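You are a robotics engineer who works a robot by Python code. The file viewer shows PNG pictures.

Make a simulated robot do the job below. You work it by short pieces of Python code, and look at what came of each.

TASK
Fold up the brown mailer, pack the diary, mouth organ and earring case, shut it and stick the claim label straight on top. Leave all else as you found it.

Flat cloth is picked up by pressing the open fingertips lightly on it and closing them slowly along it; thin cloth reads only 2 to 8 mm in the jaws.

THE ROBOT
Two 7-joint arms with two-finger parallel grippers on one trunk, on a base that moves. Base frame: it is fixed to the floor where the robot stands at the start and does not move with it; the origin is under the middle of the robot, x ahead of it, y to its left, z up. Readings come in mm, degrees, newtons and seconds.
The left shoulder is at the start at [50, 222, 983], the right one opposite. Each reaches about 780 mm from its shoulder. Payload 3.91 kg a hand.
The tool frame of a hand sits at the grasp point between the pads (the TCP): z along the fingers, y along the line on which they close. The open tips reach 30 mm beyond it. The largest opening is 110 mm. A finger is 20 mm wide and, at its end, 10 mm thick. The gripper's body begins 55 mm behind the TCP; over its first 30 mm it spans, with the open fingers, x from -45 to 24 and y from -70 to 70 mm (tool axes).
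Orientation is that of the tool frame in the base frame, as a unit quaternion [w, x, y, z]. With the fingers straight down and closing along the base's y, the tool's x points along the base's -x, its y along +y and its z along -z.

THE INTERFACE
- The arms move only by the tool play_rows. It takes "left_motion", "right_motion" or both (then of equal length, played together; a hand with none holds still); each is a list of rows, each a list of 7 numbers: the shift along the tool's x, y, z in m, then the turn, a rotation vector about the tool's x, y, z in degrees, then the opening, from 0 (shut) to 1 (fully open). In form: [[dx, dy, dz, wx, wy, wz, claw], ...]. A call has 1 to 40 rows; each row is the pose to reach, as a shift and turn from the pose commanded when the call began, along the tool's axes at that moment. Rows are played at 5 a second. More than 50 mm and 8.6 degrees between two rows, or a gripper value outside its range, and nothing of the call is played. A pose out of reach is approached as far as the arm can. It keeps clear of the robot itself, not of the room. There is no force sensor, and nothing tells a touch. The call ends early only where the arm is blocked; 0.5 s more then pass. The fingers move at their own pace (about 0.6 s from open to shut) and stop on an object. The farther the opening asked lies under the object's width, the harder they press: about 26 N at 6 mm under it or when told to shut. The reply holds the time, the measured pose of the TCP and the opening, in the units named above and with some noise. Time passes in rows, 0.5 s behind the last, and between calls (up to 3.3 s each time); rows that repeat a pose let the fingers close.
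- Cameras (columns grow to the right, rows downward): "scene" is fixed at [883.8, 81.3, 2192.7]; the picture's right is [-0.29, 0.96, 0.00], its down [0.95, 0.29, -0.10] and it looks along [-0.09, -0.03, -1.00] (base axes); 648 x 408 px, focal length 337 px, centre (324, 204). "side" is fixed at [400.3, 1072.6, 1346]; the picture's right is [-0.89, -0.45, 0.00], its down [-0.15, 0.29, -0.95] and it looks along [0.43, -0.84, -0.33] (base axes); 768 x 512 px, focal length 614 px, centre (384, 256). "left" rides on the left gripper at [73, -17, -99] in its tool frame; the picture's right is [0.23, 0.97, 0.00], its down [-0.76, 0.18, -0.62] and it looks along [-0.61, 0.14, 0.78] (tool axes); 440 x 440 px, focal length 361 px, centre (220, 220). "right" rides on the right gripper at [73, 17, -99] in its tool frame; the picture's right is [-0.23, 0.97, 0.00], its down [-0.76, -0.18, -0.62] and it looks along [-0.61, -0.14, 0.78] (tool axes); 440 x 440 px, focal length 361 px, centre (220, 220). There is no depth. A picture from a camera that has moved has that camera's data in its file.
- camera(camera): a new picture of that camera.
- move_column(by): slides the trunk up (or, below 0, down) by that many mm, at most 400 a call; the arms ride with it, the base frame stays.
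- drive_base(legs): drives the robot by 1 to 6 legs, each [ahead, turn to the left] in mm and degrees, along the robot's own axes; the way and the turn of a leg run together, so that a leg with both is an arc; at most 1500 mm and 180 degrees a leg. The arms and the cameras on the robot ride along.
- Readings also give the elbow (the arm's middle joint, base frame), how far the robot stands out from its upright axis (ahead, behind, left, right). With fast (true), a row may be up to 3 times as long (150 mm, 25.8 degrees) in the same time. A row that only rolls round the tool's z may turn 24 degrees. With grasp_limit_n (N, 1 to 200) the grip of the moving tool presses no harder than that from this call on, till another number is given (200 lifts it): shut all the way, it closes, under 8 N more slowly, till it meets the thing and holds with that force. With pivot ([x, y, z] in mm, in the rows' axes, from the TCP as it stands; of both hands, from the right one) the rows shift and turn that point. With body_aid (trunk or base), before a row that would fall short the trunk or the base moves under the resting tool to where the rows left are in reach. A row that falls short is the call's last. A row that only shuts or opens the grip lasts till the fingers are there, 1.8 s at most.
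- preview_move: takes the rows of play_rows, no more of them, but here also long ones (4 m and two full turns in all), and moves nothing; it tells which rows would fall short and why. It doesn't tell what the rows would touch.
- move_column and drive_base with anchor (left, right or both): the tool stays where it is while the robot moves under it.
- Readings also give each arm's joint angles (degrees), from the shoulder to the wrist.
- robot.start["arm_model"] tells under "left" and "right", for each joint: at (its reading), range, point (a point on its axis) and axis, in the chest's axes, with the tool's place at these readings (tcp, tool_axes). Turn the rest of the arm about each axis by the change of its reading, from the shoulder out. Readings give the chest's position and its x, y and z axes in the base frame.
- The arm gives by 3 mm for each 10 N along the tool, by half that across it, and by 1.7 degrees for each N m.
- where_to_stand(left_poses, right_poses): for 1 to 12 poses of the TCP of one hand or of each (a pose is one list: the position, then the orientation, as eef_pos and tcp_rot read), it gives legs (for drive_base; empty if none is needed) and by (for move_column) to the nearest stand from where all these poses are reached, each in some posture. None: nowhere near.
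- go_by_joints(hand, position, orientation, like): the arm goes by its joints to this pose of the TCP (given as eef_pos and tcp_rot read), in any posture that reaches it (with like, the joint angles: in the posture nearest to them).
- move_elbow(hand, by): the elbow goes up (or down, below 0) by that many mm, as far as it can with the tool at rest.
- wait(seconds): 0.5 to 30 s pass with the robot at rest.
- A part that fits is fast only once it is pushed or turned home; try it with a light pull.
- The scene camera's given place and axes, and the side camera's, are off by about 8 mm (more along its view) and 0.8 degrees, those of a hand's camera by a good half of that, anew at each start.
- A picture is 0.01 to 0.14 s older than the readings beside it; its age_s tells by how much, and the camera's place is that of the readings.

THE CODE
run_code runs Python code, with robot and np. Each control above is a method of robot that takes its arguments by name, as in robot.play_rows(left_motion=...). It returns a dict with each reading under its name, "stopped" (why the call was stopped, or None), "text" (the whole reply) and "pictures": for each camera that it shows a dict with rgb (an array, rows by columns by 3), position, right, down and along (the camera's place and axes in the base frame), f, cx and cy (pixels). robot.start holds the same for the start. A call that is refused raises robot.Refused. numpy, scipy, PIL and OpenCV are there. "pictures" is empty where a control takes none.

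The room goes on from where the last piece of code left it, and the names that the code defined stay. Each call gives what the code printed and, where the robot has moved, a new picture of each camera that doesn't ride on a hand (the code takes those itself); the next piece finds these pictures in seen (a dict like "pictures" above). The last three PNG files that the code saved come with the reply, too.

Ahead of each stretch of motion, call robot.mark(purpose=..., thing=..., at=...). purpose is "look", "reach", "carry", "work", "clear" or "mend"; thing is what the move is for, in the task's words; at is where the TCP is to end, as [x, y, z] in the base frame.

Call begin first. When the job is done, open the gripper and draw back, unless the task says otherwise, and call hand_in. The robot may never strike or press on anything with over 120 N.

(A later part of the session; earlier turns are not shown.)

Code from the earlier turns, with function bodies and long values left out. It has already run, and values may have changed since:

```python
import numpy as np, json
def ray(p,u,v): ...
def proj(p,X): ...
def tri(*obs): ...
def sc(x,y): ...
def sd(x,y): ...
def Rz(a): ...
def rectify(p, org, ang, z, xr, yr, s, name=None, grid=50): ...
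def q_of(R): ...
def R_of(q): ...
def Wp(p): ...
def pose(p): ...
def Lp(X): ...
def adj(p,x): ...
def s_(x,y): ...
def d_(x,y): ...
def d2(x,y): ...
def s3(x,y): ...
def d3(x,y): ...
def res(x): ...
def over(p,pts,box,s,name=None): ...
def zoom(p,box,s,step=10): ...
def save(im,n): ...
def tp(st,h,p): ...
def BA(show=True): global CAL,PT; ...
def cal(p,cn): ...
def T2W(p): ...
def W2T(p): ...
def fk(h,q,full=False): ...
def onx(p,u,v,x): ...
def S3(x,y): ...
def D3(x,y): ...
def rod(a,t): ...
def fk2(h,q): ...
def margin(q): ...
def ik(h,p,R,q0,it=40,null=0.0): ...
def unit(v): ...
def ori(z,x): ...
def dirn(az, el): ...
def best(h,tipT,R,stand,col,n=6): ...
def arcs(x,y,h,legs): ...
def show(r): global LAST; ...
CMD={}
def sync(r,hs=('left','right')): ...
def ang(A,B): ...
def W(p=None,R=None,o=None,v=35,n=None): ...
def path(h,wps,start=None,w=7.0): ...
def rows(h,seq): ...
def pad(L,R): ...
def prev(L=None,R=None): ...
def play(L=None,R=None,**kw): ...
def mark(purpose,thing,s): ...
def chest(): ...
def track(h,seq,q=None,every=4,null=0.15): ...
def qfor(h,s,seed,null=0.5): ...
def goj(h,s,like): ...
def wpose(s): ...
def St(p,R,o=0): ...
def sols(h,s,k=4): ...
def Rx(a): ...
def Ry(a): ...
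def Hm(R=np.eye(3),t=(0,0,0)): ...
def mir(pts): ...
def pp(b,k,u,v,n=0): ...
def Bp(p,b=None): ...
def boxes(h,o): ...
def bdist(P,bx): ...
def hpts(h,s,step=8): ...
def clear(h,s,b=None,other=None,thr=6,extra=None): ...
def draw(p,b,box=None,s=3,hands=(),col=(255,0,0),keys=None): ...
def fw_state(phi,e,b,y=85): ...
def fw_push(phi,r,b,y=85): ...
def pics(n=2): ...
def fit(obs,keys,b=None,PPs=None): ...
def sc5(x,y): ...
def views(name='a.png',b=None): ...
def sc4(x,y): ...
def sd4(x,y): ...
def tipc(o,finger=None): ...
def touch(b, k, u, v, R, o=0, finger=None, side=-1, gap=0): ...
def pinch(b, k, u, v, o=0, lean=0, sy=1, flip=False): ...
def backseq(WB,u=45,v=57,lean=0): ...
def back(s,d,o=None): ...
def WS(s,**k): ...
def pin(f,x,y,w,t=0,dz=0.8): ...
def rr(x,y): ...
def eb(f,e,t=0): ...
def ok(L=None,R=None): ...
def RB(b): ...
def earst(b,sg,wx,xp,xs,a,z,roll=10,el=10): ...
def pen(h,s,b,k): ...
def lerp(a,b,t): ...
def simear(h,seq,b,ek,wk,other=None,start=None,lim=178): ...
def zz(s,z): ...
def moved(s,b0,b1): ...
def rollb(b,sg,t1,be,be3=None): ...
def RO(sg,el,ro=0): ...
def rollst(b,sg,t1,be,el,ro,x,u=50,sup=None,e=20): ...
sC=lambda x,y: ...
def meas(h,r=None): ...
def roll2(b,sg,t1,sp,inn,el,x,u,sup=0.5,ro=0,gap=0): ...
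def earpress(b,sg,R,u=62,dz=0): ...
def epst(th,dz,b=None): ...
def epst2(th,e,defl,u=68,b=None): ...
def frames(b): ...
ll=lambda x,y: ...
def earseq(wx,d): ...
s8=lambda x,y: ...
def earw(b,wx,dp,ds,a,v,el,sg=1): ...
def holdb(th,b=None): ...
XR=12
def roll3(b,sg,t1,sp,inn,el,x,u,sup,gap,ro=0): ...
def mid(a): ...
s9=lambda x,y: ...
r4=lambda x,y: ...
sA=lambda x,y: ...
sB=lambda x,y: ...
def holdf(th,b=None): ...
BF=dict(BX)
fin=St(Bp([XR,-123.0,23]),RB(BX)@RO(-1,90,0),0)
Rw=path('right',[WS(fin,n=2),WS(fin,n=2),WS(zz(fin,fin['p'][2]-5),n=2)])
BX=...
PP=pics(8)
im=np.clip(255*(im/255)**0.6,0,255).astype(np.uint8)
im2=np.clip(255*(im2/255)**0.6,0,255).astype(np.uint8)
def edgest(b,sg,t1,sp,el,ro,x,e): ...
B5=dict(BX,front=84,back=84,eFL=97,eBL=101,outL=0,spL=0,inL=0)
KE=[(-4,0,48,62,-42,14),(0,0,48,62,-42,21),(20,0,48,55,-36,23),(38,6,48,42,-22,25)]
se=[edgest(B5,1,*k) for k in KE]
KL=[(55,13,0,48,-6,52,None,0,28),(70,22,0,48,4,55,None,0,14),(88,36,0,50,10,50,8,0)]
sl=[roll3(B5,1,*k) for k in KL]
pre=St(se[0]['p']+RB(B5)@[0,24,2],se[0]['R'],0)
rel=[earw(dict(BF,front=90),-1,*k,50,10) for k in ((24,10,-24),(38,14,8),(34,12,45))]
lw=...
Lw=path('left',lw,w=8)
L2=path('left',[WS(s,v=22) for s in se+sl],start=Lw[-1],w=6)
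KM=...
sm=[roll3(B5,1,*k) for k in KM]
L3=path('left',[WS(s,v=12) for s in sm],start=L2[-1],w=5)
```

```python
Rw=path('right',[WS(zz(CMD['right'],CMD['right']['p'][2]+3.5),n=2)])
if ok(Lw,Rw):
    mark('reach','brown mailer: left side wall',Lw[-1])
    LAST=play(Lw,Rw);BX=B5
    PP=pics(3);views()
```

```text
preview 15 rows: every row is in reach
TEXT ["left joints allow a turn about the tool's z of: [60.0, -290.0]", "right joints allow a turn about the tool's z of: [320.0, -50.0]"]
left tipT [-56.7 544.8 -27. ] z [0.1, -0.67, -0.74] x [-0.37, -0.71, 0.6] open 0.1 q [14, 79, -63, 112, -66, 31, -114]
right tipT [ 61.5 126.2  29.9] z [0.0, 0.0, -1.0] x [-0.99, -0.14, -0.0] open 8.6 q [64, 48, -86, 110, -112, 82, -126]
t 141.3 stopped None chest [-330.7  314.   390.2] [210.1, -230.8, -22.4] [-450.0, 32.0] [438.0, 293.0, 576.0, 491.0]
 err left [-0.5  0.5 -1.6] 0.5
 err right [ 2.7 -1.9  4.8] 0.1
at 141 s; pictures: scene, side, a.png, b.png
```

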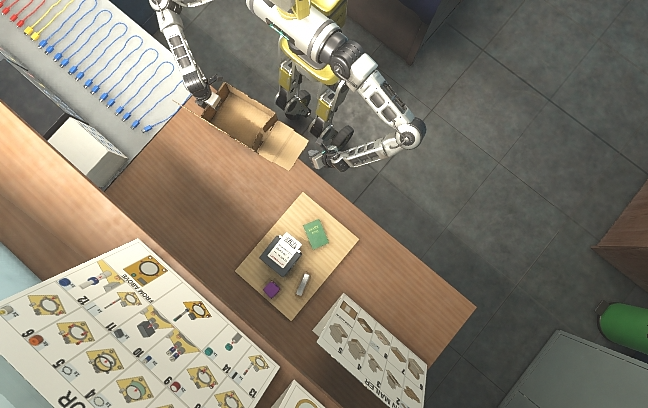

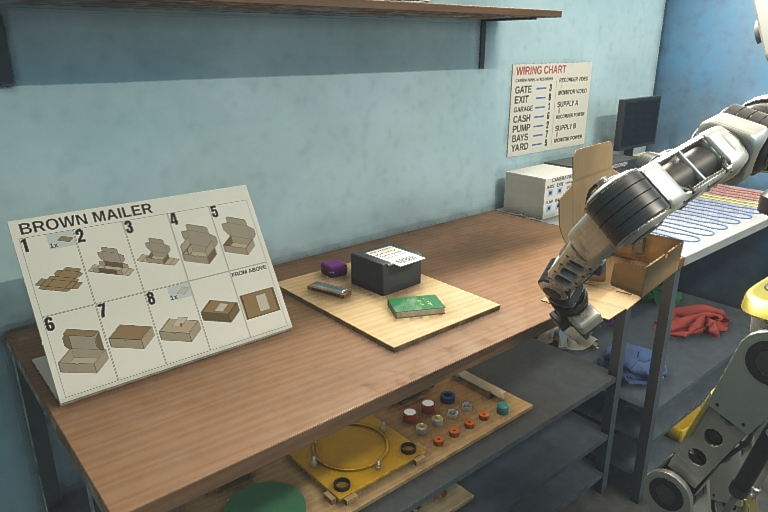

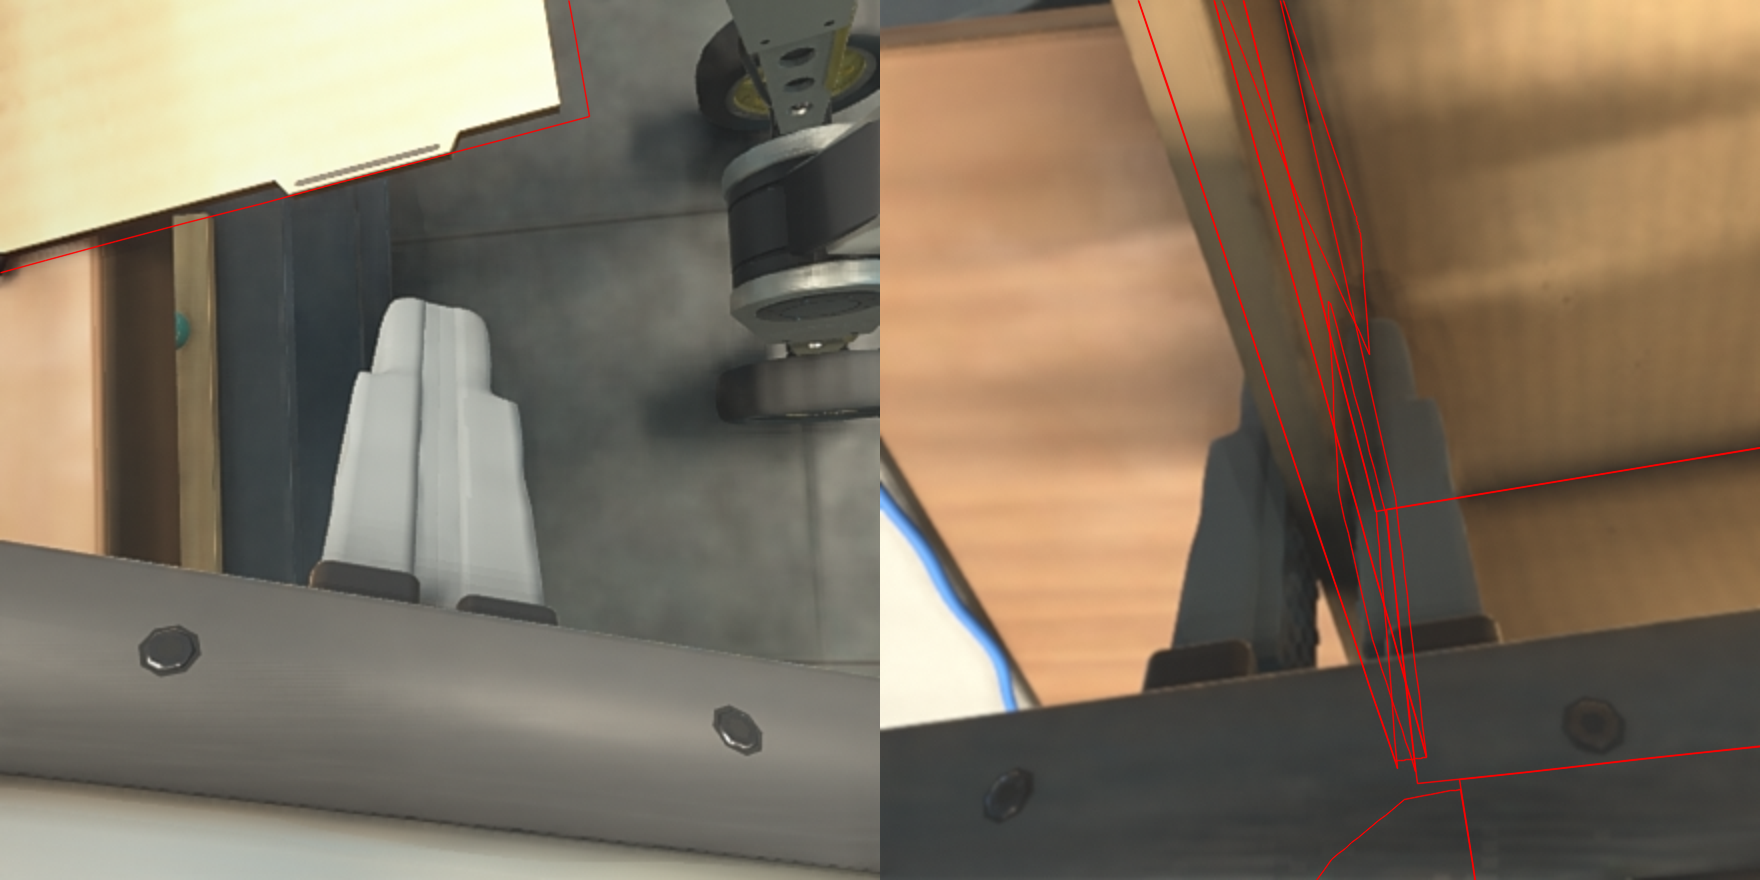

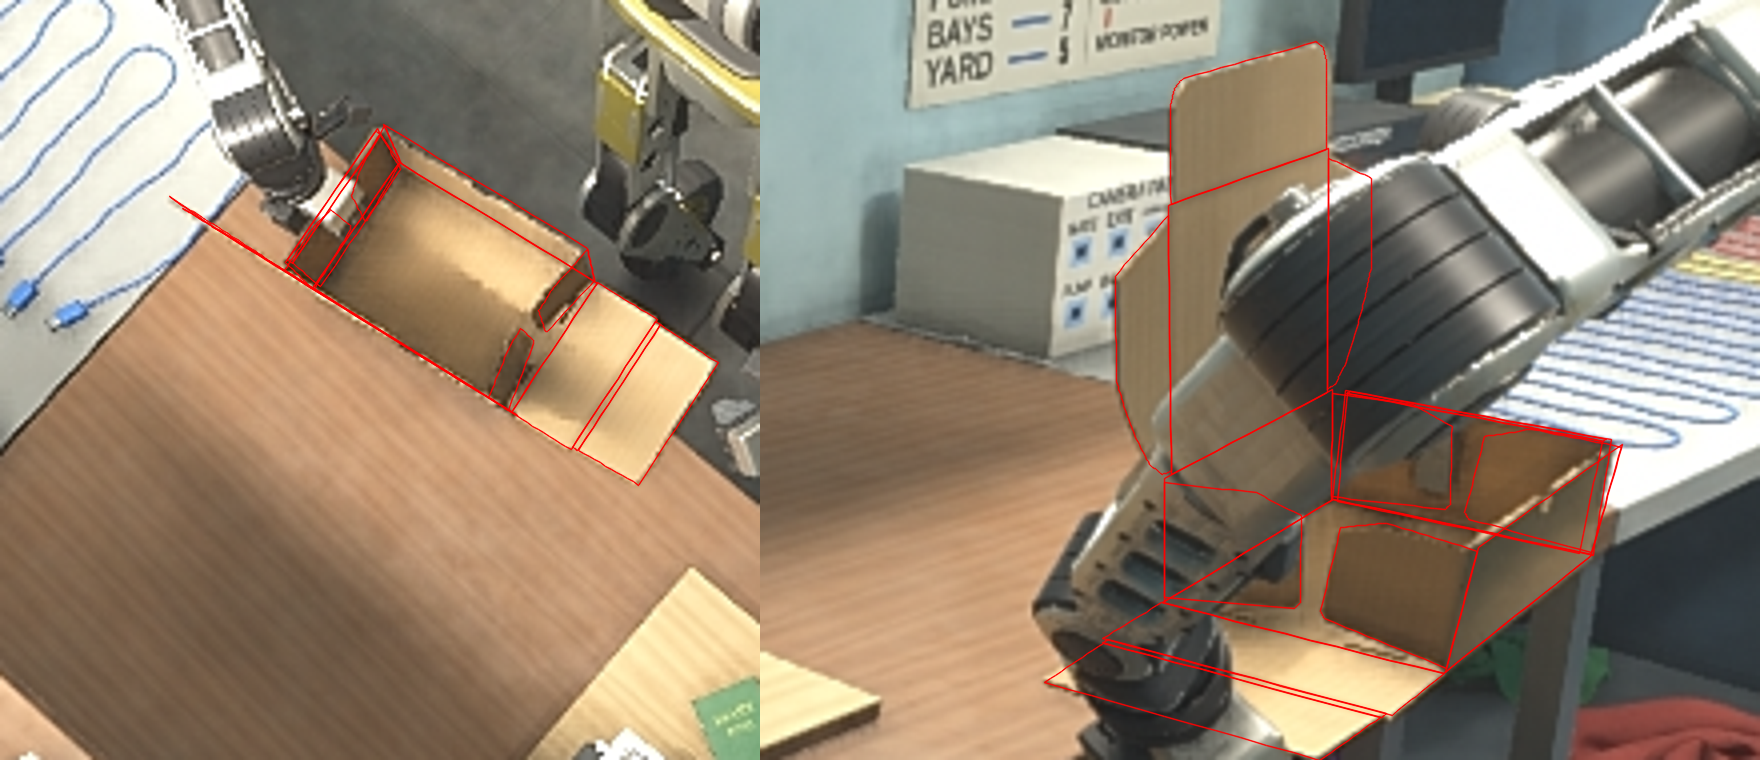

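```python
L2=path('left',[WS(s,v=22) for s in se+sl],w=6)
if ok(L2):
    mark('work','brown mailer: left side wall',L2[-1])
    LAST=play(L2);BX=rollb(BX,1,88,36,0)
    PP=pics(3);views()
```

```text
preview 17 rows: every row is in reach
TEXT ["left joints allow a turn about the tool's z of: [60.0, -310.0]"]
left tipT [ 22.4 368.5 109.5] z [0.09, -0.64, -0.76] x [-0.99, -0.14, -0.0] open 49.0 q [44, 52, -62, 125, -104, 57, -111]
right tipT [ 61.7 126.   29.9] z [0.0, 0.0, -1.0] x [-0.99, -0.14, -0.0] open 8.6 q [64, 48, -86, 109, -112, 81, -126]
t 145.2 stopped None chest [-330.8  314.2  390.5] [210.1, -230.8, -22.4] [-450.0, 32.0] [438.0, 293.0, 516.0, 491.0]
 err left [0.4 0.1 0.8] 0.5
at 145 s; pictures: scene, side, a.png, b.png
```

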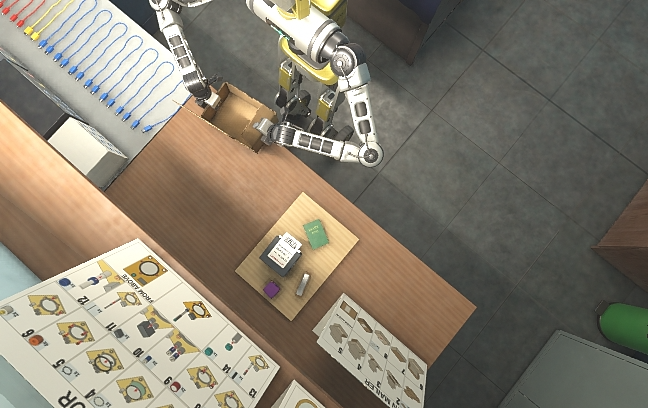

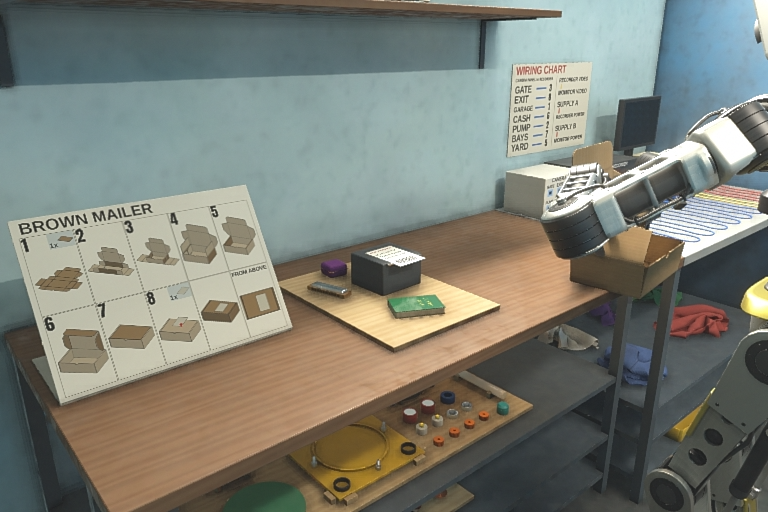

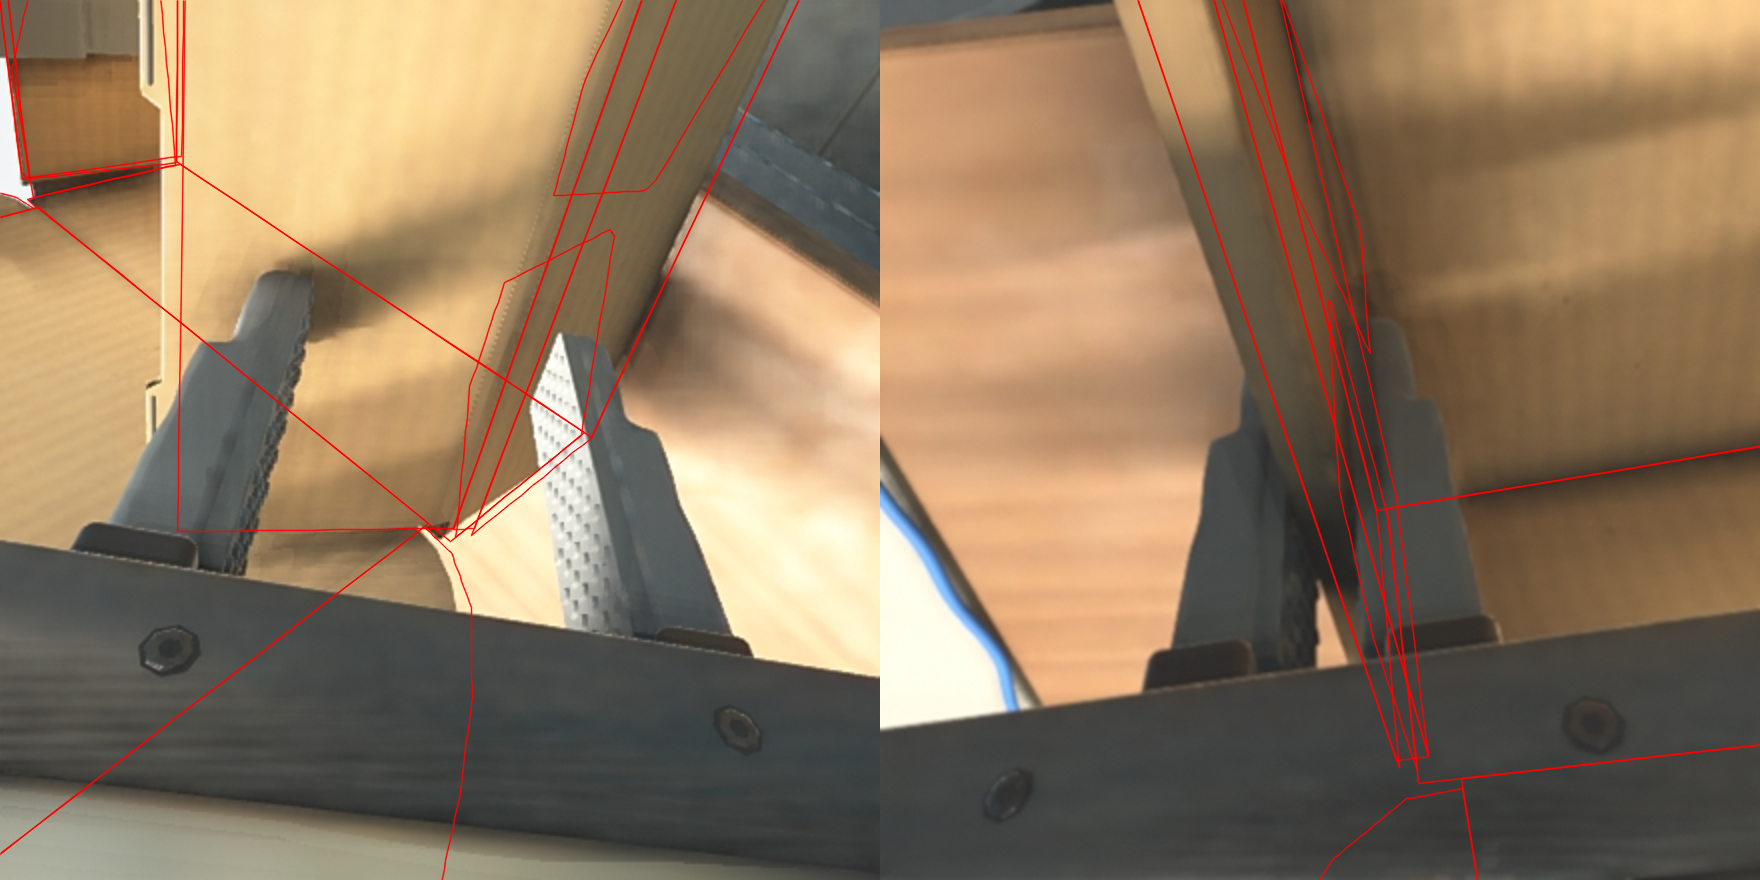

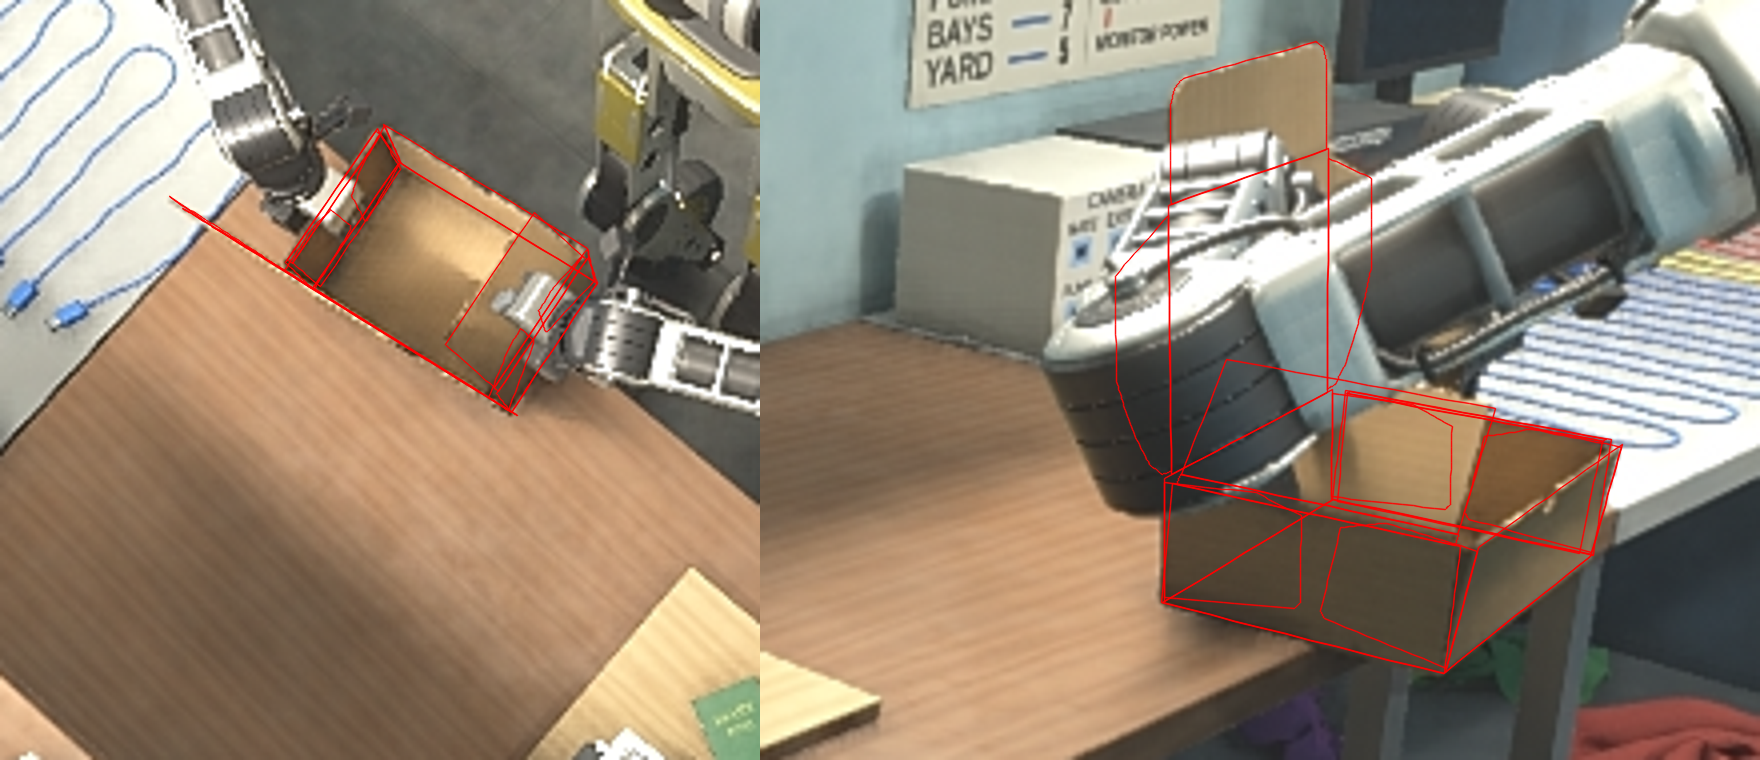

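```python
L3=path('left',[WS(s,v=12) for s in sm[:4]],w=5)
if ok(L3):
    mark('work','brown mailer: left inner wall',L3[-1])
    LAST=play(L3);BX=rollb(BX,1,90,88,12)
    PP=pics(3);views()
```

```text
preview 6 rows: every row is in reach
TEXT ["left joints allow a turn about the tool's z of: [80.0, -300.0]"]
left tipT [ 27.  353.4  68.4] z [0.05, -0.36, -0.93] x [-0.99, -0.14, -0.0] open 46.7 q [52, 38, -72, 118, -116, 77, -98]
right tipT [ 61.7 126.   29.9] z [0.0, 0.0, -1.0] x [-0.99, -0.14, -0.0] open 8.6 q [64, 48, -86, 109, -112, 81, -126]
t 147.1 stopped None chest [-330.9  313.8  390.5] [210.1, -230.8, -22.4] [-450.0, 32.0] [438.0, 293.0, 454.0, 491.0]
 err left [ 1.2 -2.3  4.1] 1.1
at 147 s; pictures: scene, side, a.png, b.png
```

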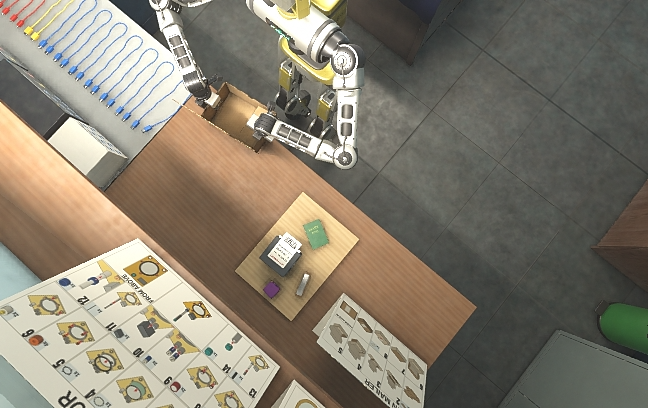

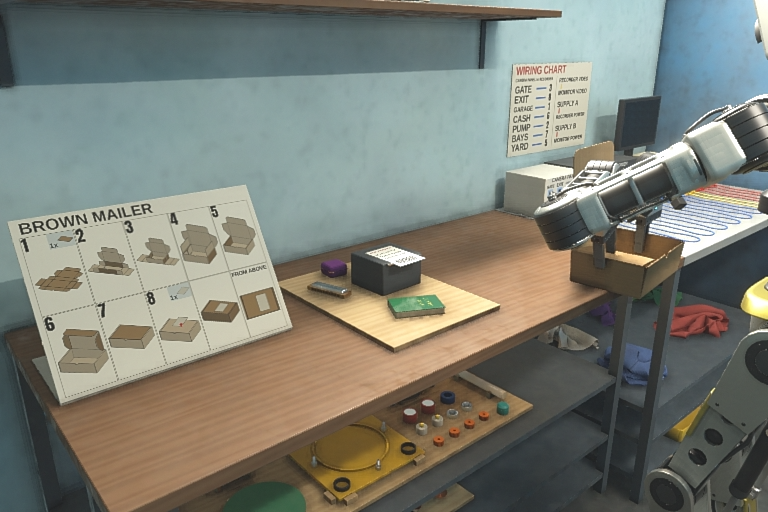

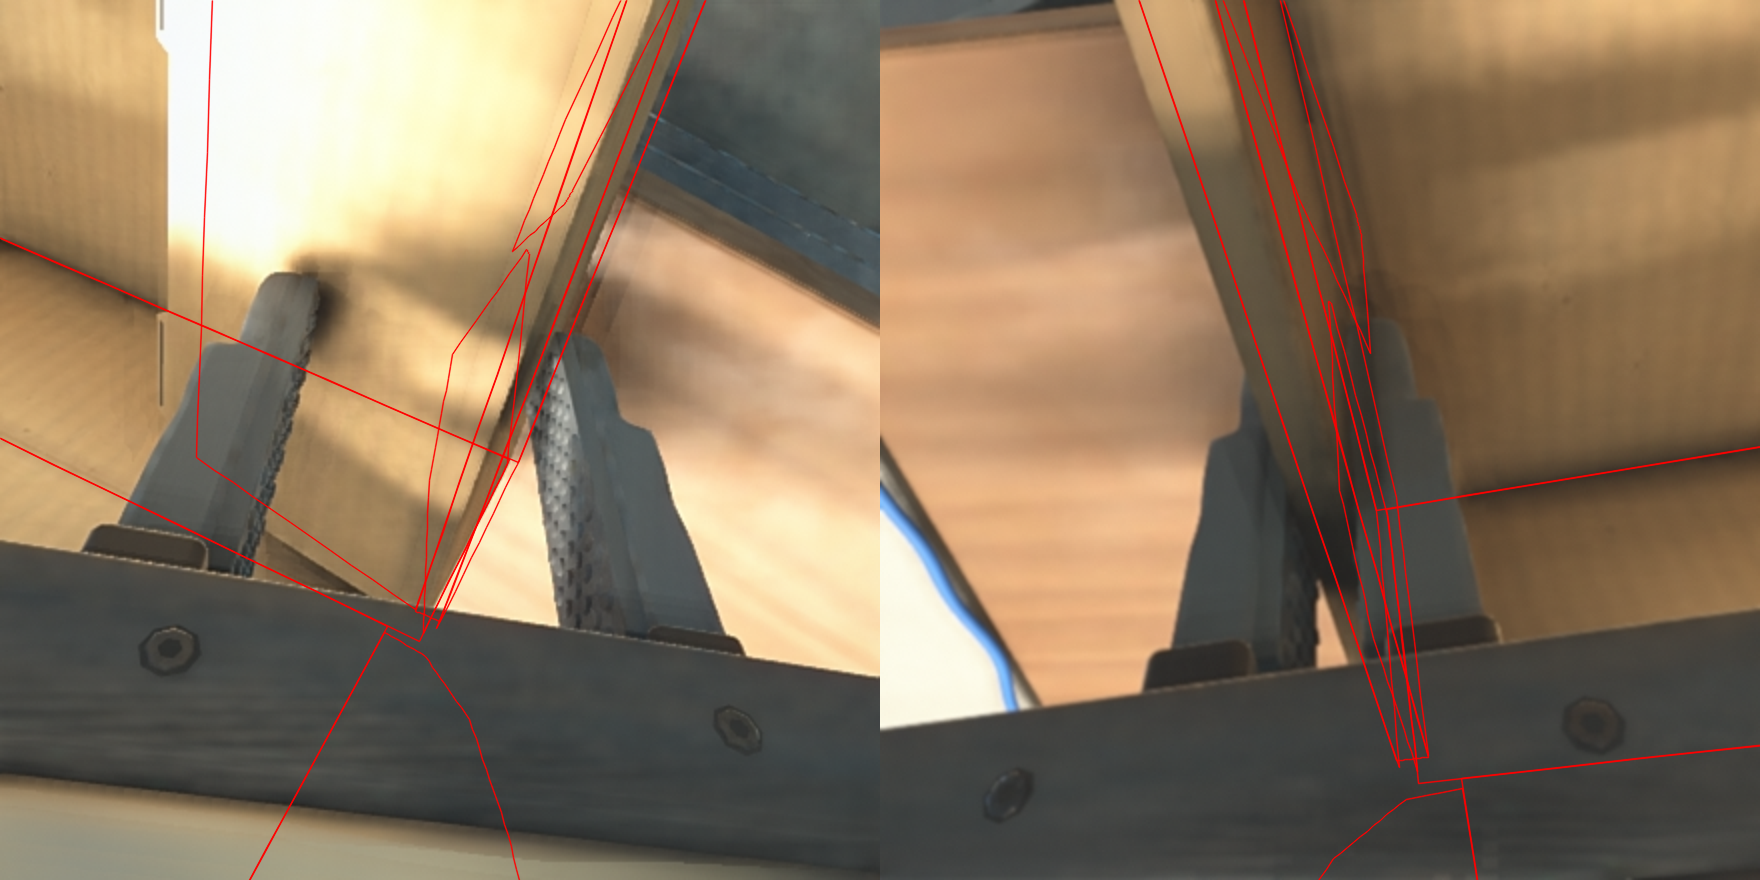

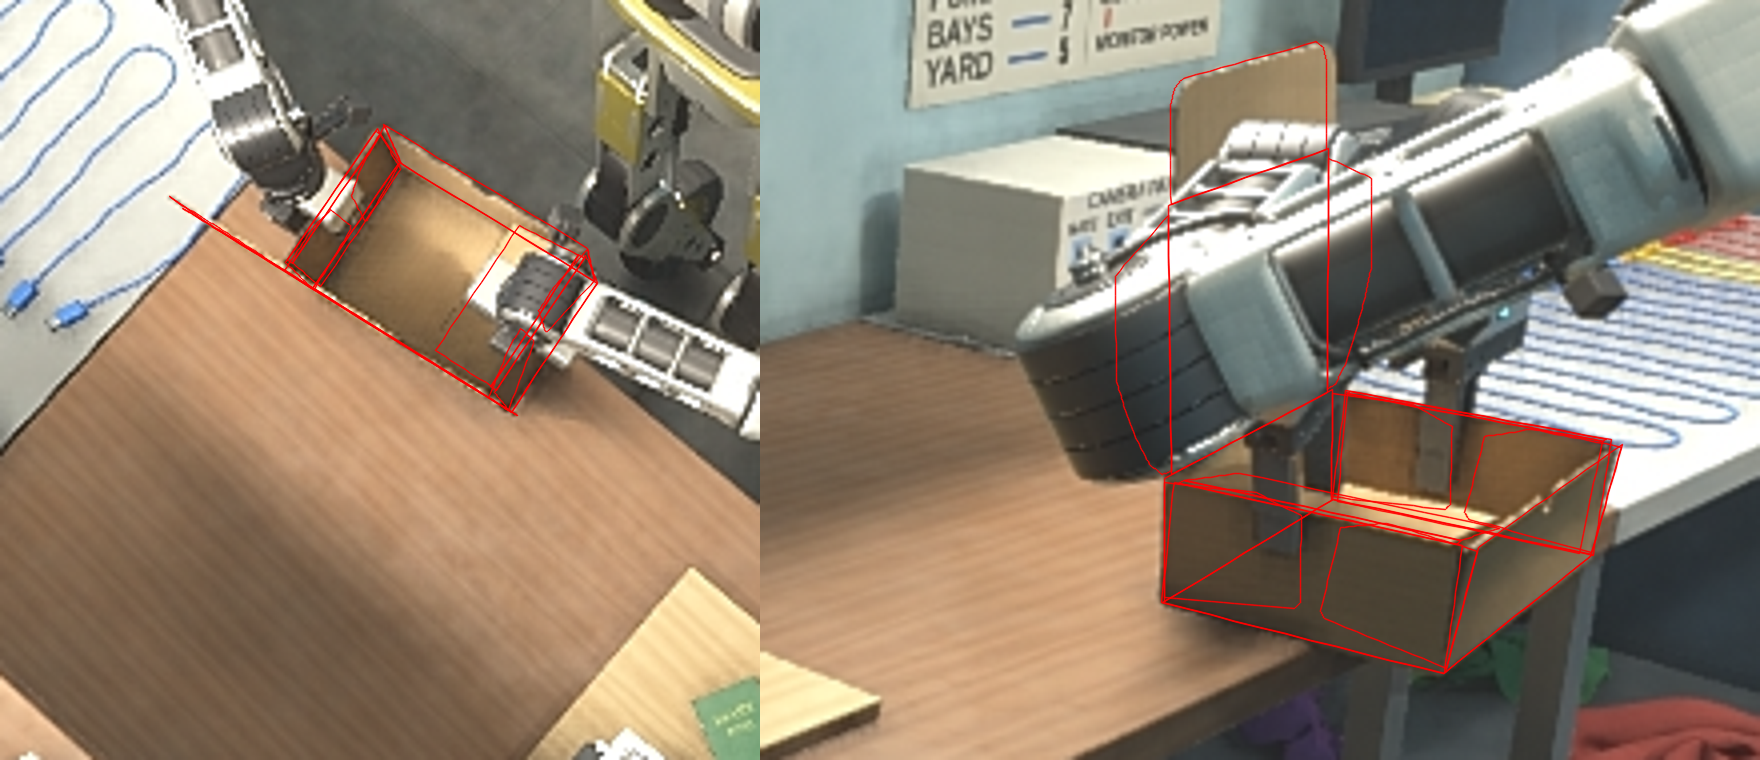

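```python
L3=path('left',[WS(sm[4],n=3)],w=5)
if ok(L3):
    mark('work','brown mailer: left inner wall',L3[-1])
    LAST=play(L3);BX=rollb(BX,1,90,90,30)
    PP=pics(3);views()
```

```text
preview 3 rows: every row is in reach
TEXT ["left joints allow a turn about the tool's z of: [80.0, -290.0]"]
left tipT [ 26.6 355.2  59.1] z [0.03, -0.2, -0.98] x [-0.99, -0.14, -0.0] open 44.2 q [56, 32, -75, 114, -117, 86, -95]
right tipT [ 61.7 126.   29.9] z [0.0, 0.0, -1.0] x [-0.99, -0.14, -0.0] open 8.6 q [64, 48, -86, 109, -112, 81, -126]
t 148.6 stopped None chest [-331.   314.   390.3] [210.1, -230.8, -22.4] [-450.0, 32.0] [438.0, 293.0, 425.0, 491.0]
 err left [ 0.7 -0.5  4.5] 0.7
at 149 s; pictures: scene, side, a.png, b.png
```

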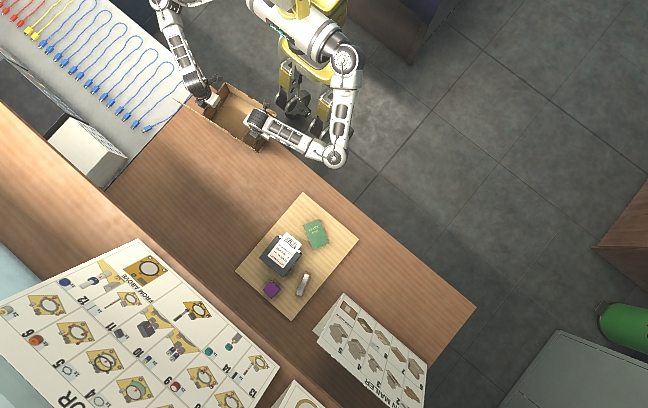

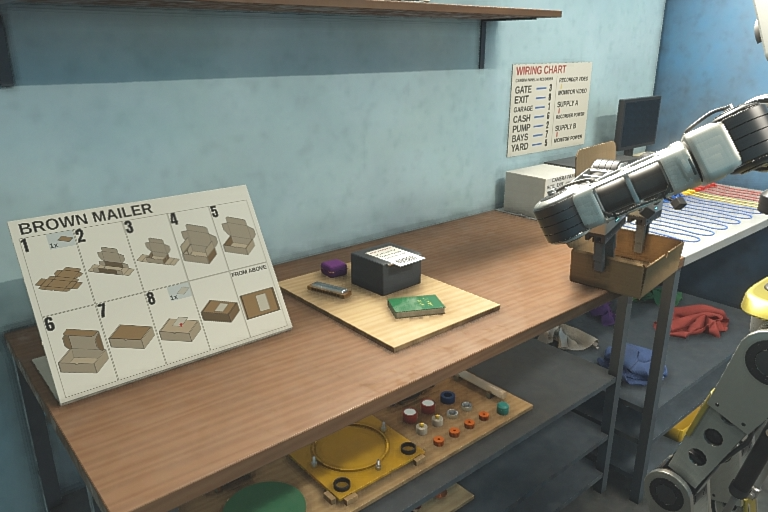

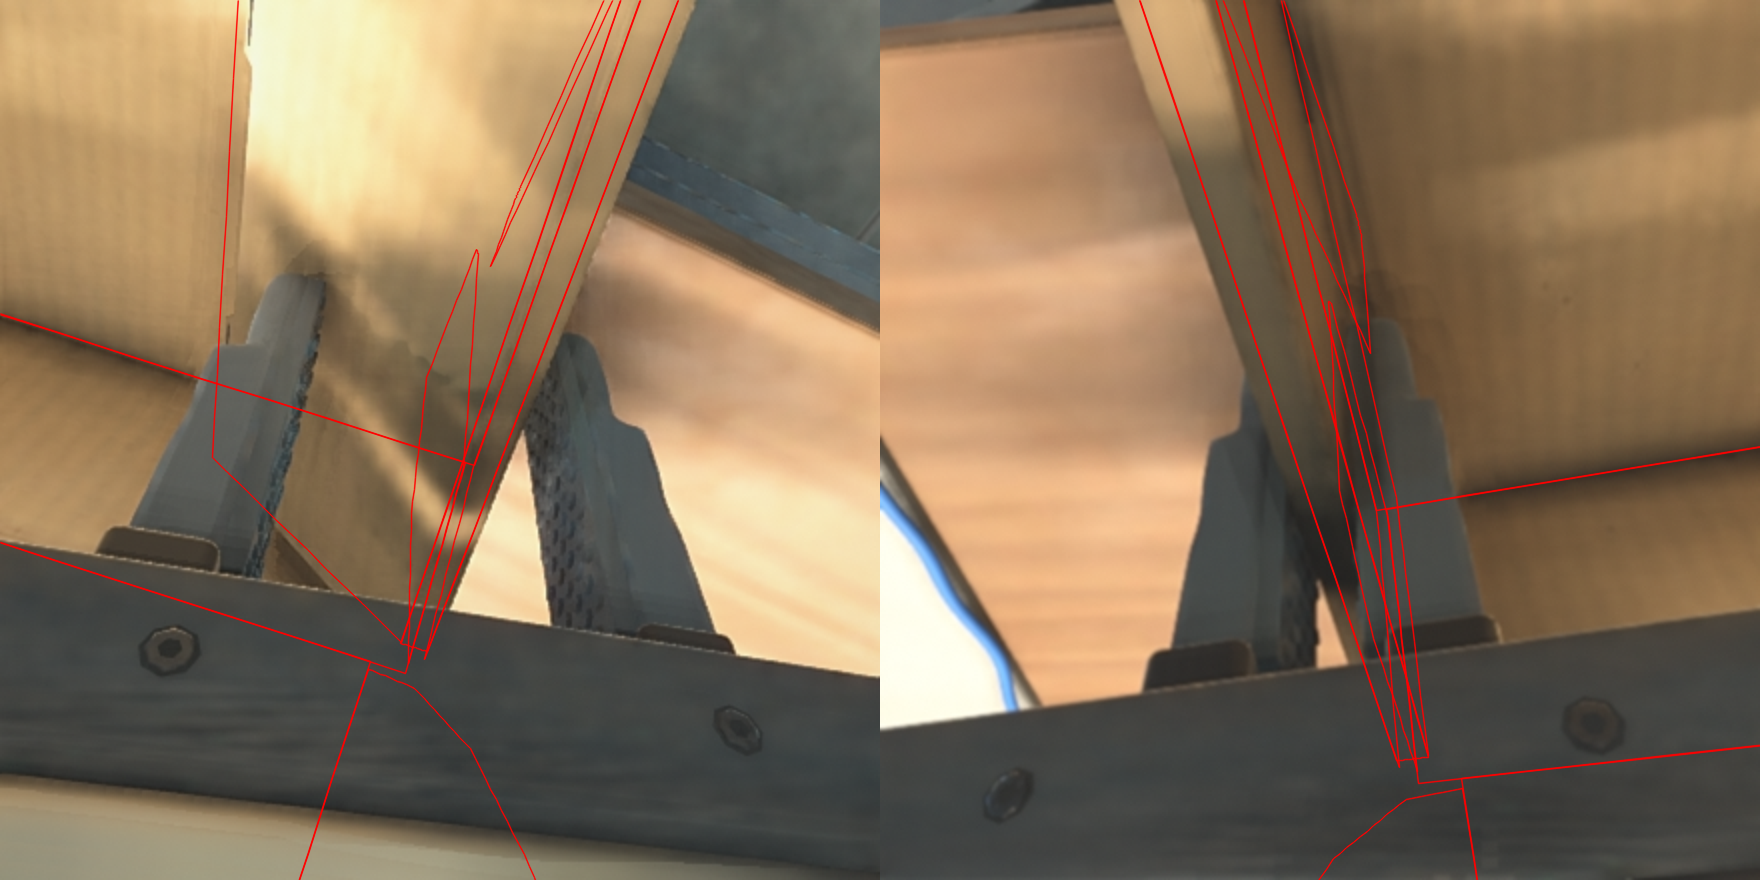

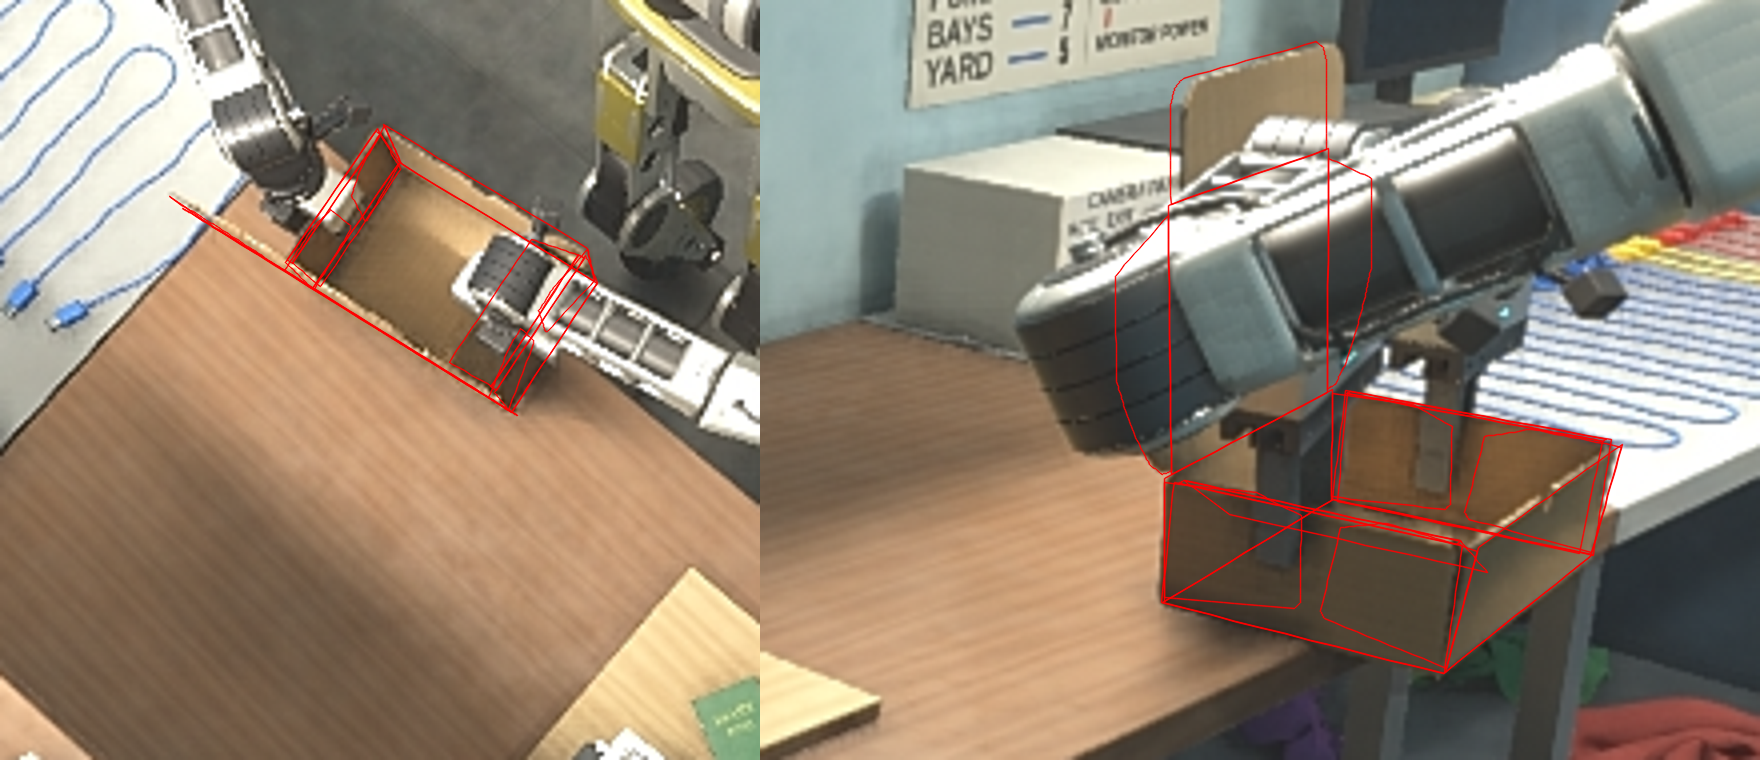

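```python
finL=St(Bp([XR,123.0,23]),RB(BX)@RO(1,90,0),0)
L3=path('left',[WS(s,n=2) for s in sm[5:]]+[WS(dict(finL,o=12),n=1),WS(finL,n=1),WS(finL,n=2),WS(zz(finL,finL['p'][2]-5),n=2)],w=5)
if ok(L3):
    mark('work','brown mailer: left inner wall and tabs',L3[-1])
    LAST=play(L3);BX=rollb(BX,1,90,90,90);BX.update(eFL=90,eBL=90,eFR=90,back=85.5,front=85.5)
    PP=pics(3);views()
```

```text
preview 12 rows: every row is in reach
TEXT ["left joints allow a turn about the tool's z of: [80.0, -290.0]"]
left tipT [ 24.2 365.6  34.9] z [0.01, -0.03, -1.0] x [-0.99, -0.14, -0.0] open 18.7 q [57, 27, -80, 109, -120, 92, -93]
right tipT [ 61.7 126.   29.9] z [0.0, 0.0, -1.0] x [-0.99, -0.14, -0.0] open 8.6 q [64, 48, -86, 109, -112, 81, -126]
t 151.4 stopped None chest [-331.2  313.3  391.5] [210.1, -230.8, -22.4] [-450.0, 32.0] [438.0, 293.0, 397.0, 491.0]
 err left [ 0.7 -6.  13.3] 1.8
at 151 s; pictures: scene, side, a.png, b.png
```

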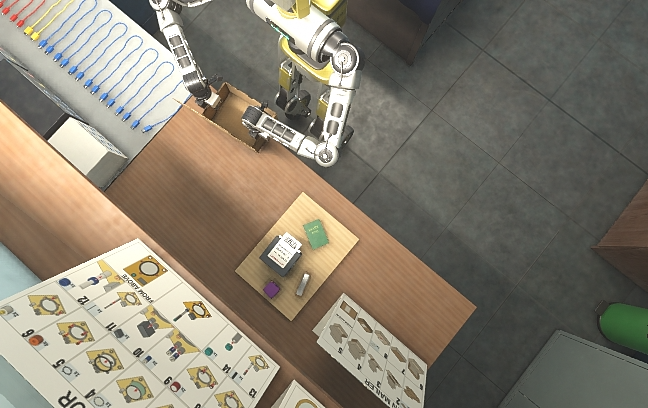

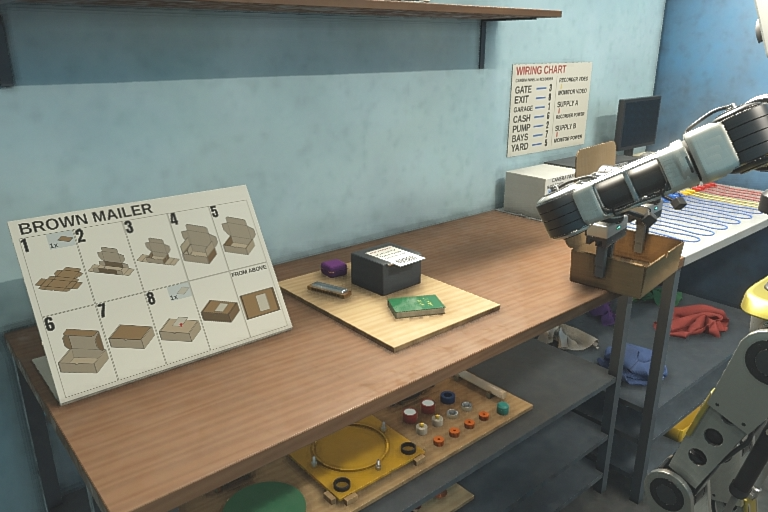

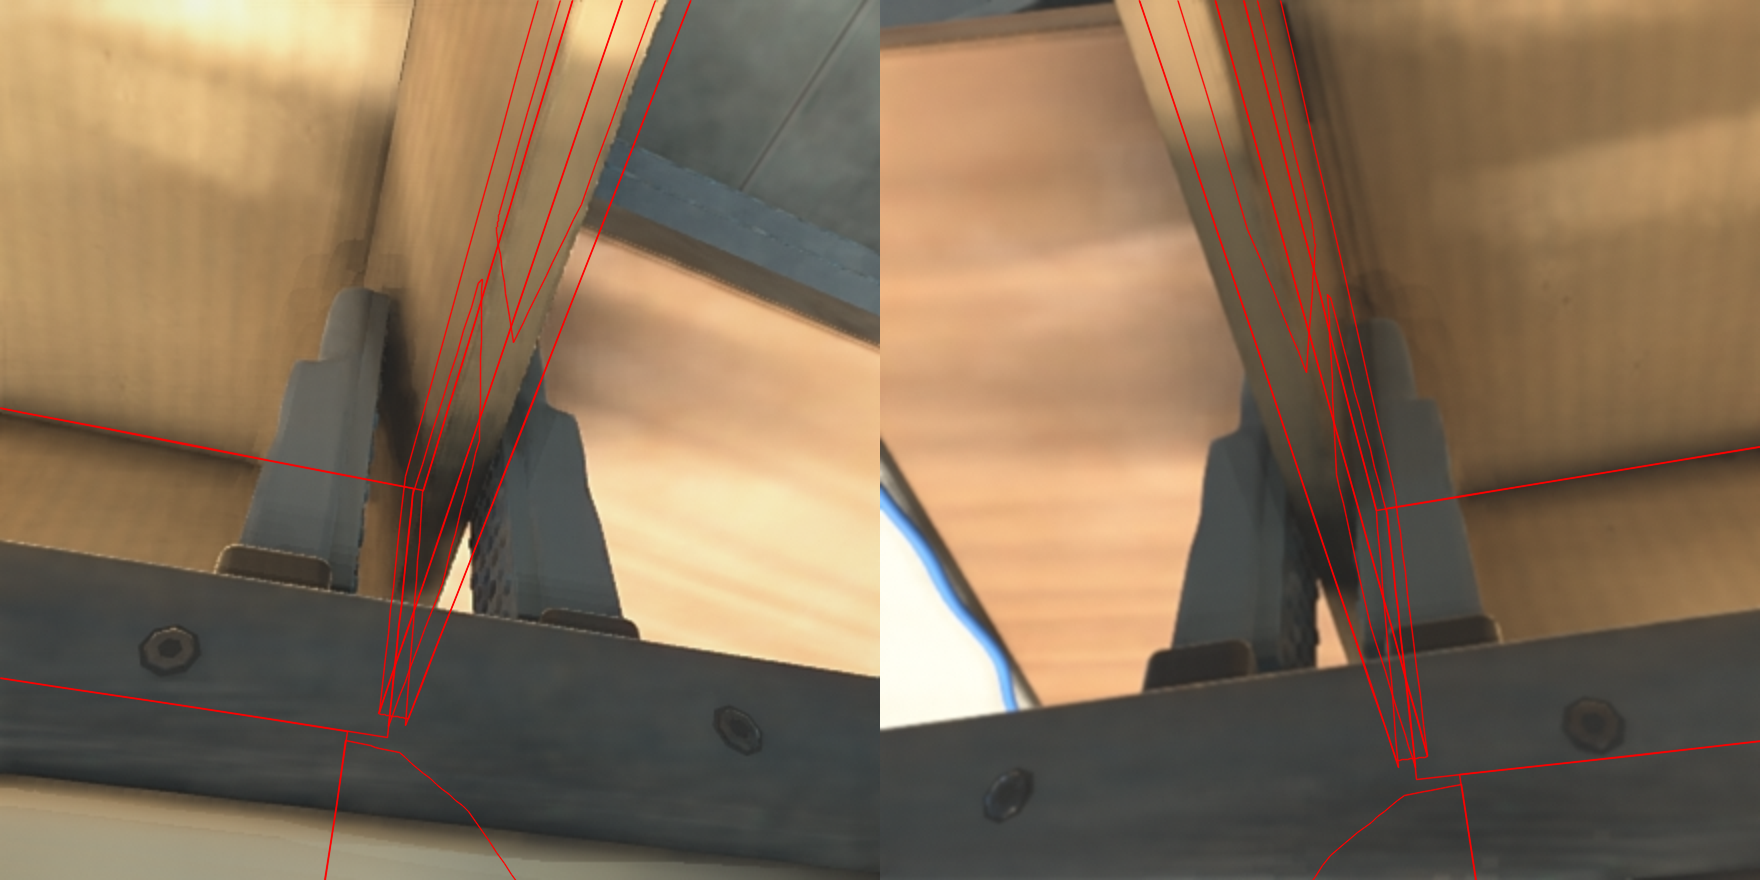

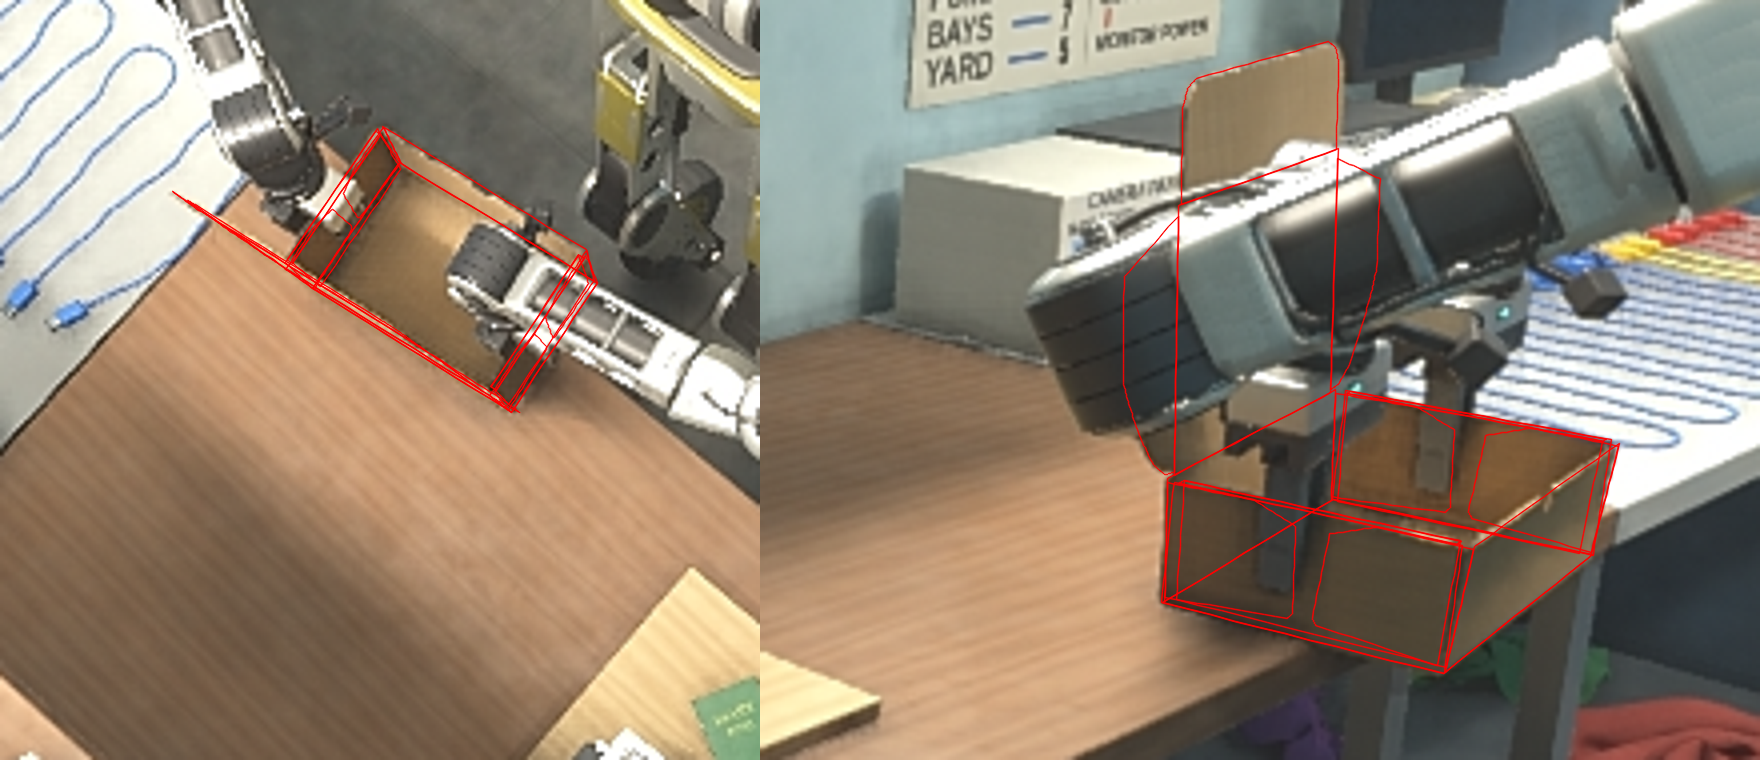

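```python
s=zz(finL,37.0)
L3=path('left',[WS(s,n=2),WS(s,n=2)])
if ok(L3):
    mark('mend','brown mailer: left tabs',L3[-1])
    LAST=play(L3)
    PP=pics(3);views()
```

```text
preview 4 rows: every row is in reach
TEXT ["left joints allow a turn about the tool's z of: [80.0, -280.0]"]
left tipT [ 23.8 372.3  36.4] z [-0.0, -0.0, -1.0] x [-0.99, -0.14, 0.0] open 8.6 q [58, 27, -81, 110, -119, 94, -92]
right tipT [ 60.3 129.6  29.8] z [0.0, 0.0, -1.0] x [-0.99, -0.14, -0.0] open 8.6 q [64, 48, -86, 109, -112, 81, -126]
t 152.9 stopped None chest [-331.   313.9  390.3] [210.1, -230.8, -22.4] [-450.0, 32.0] [438.0, 293.0, 397.0, 490.0]
 err left [ 0.3  0.7 -0.6] 0.3
at 153 s; pictures: scene, side, a.png, b.png
```

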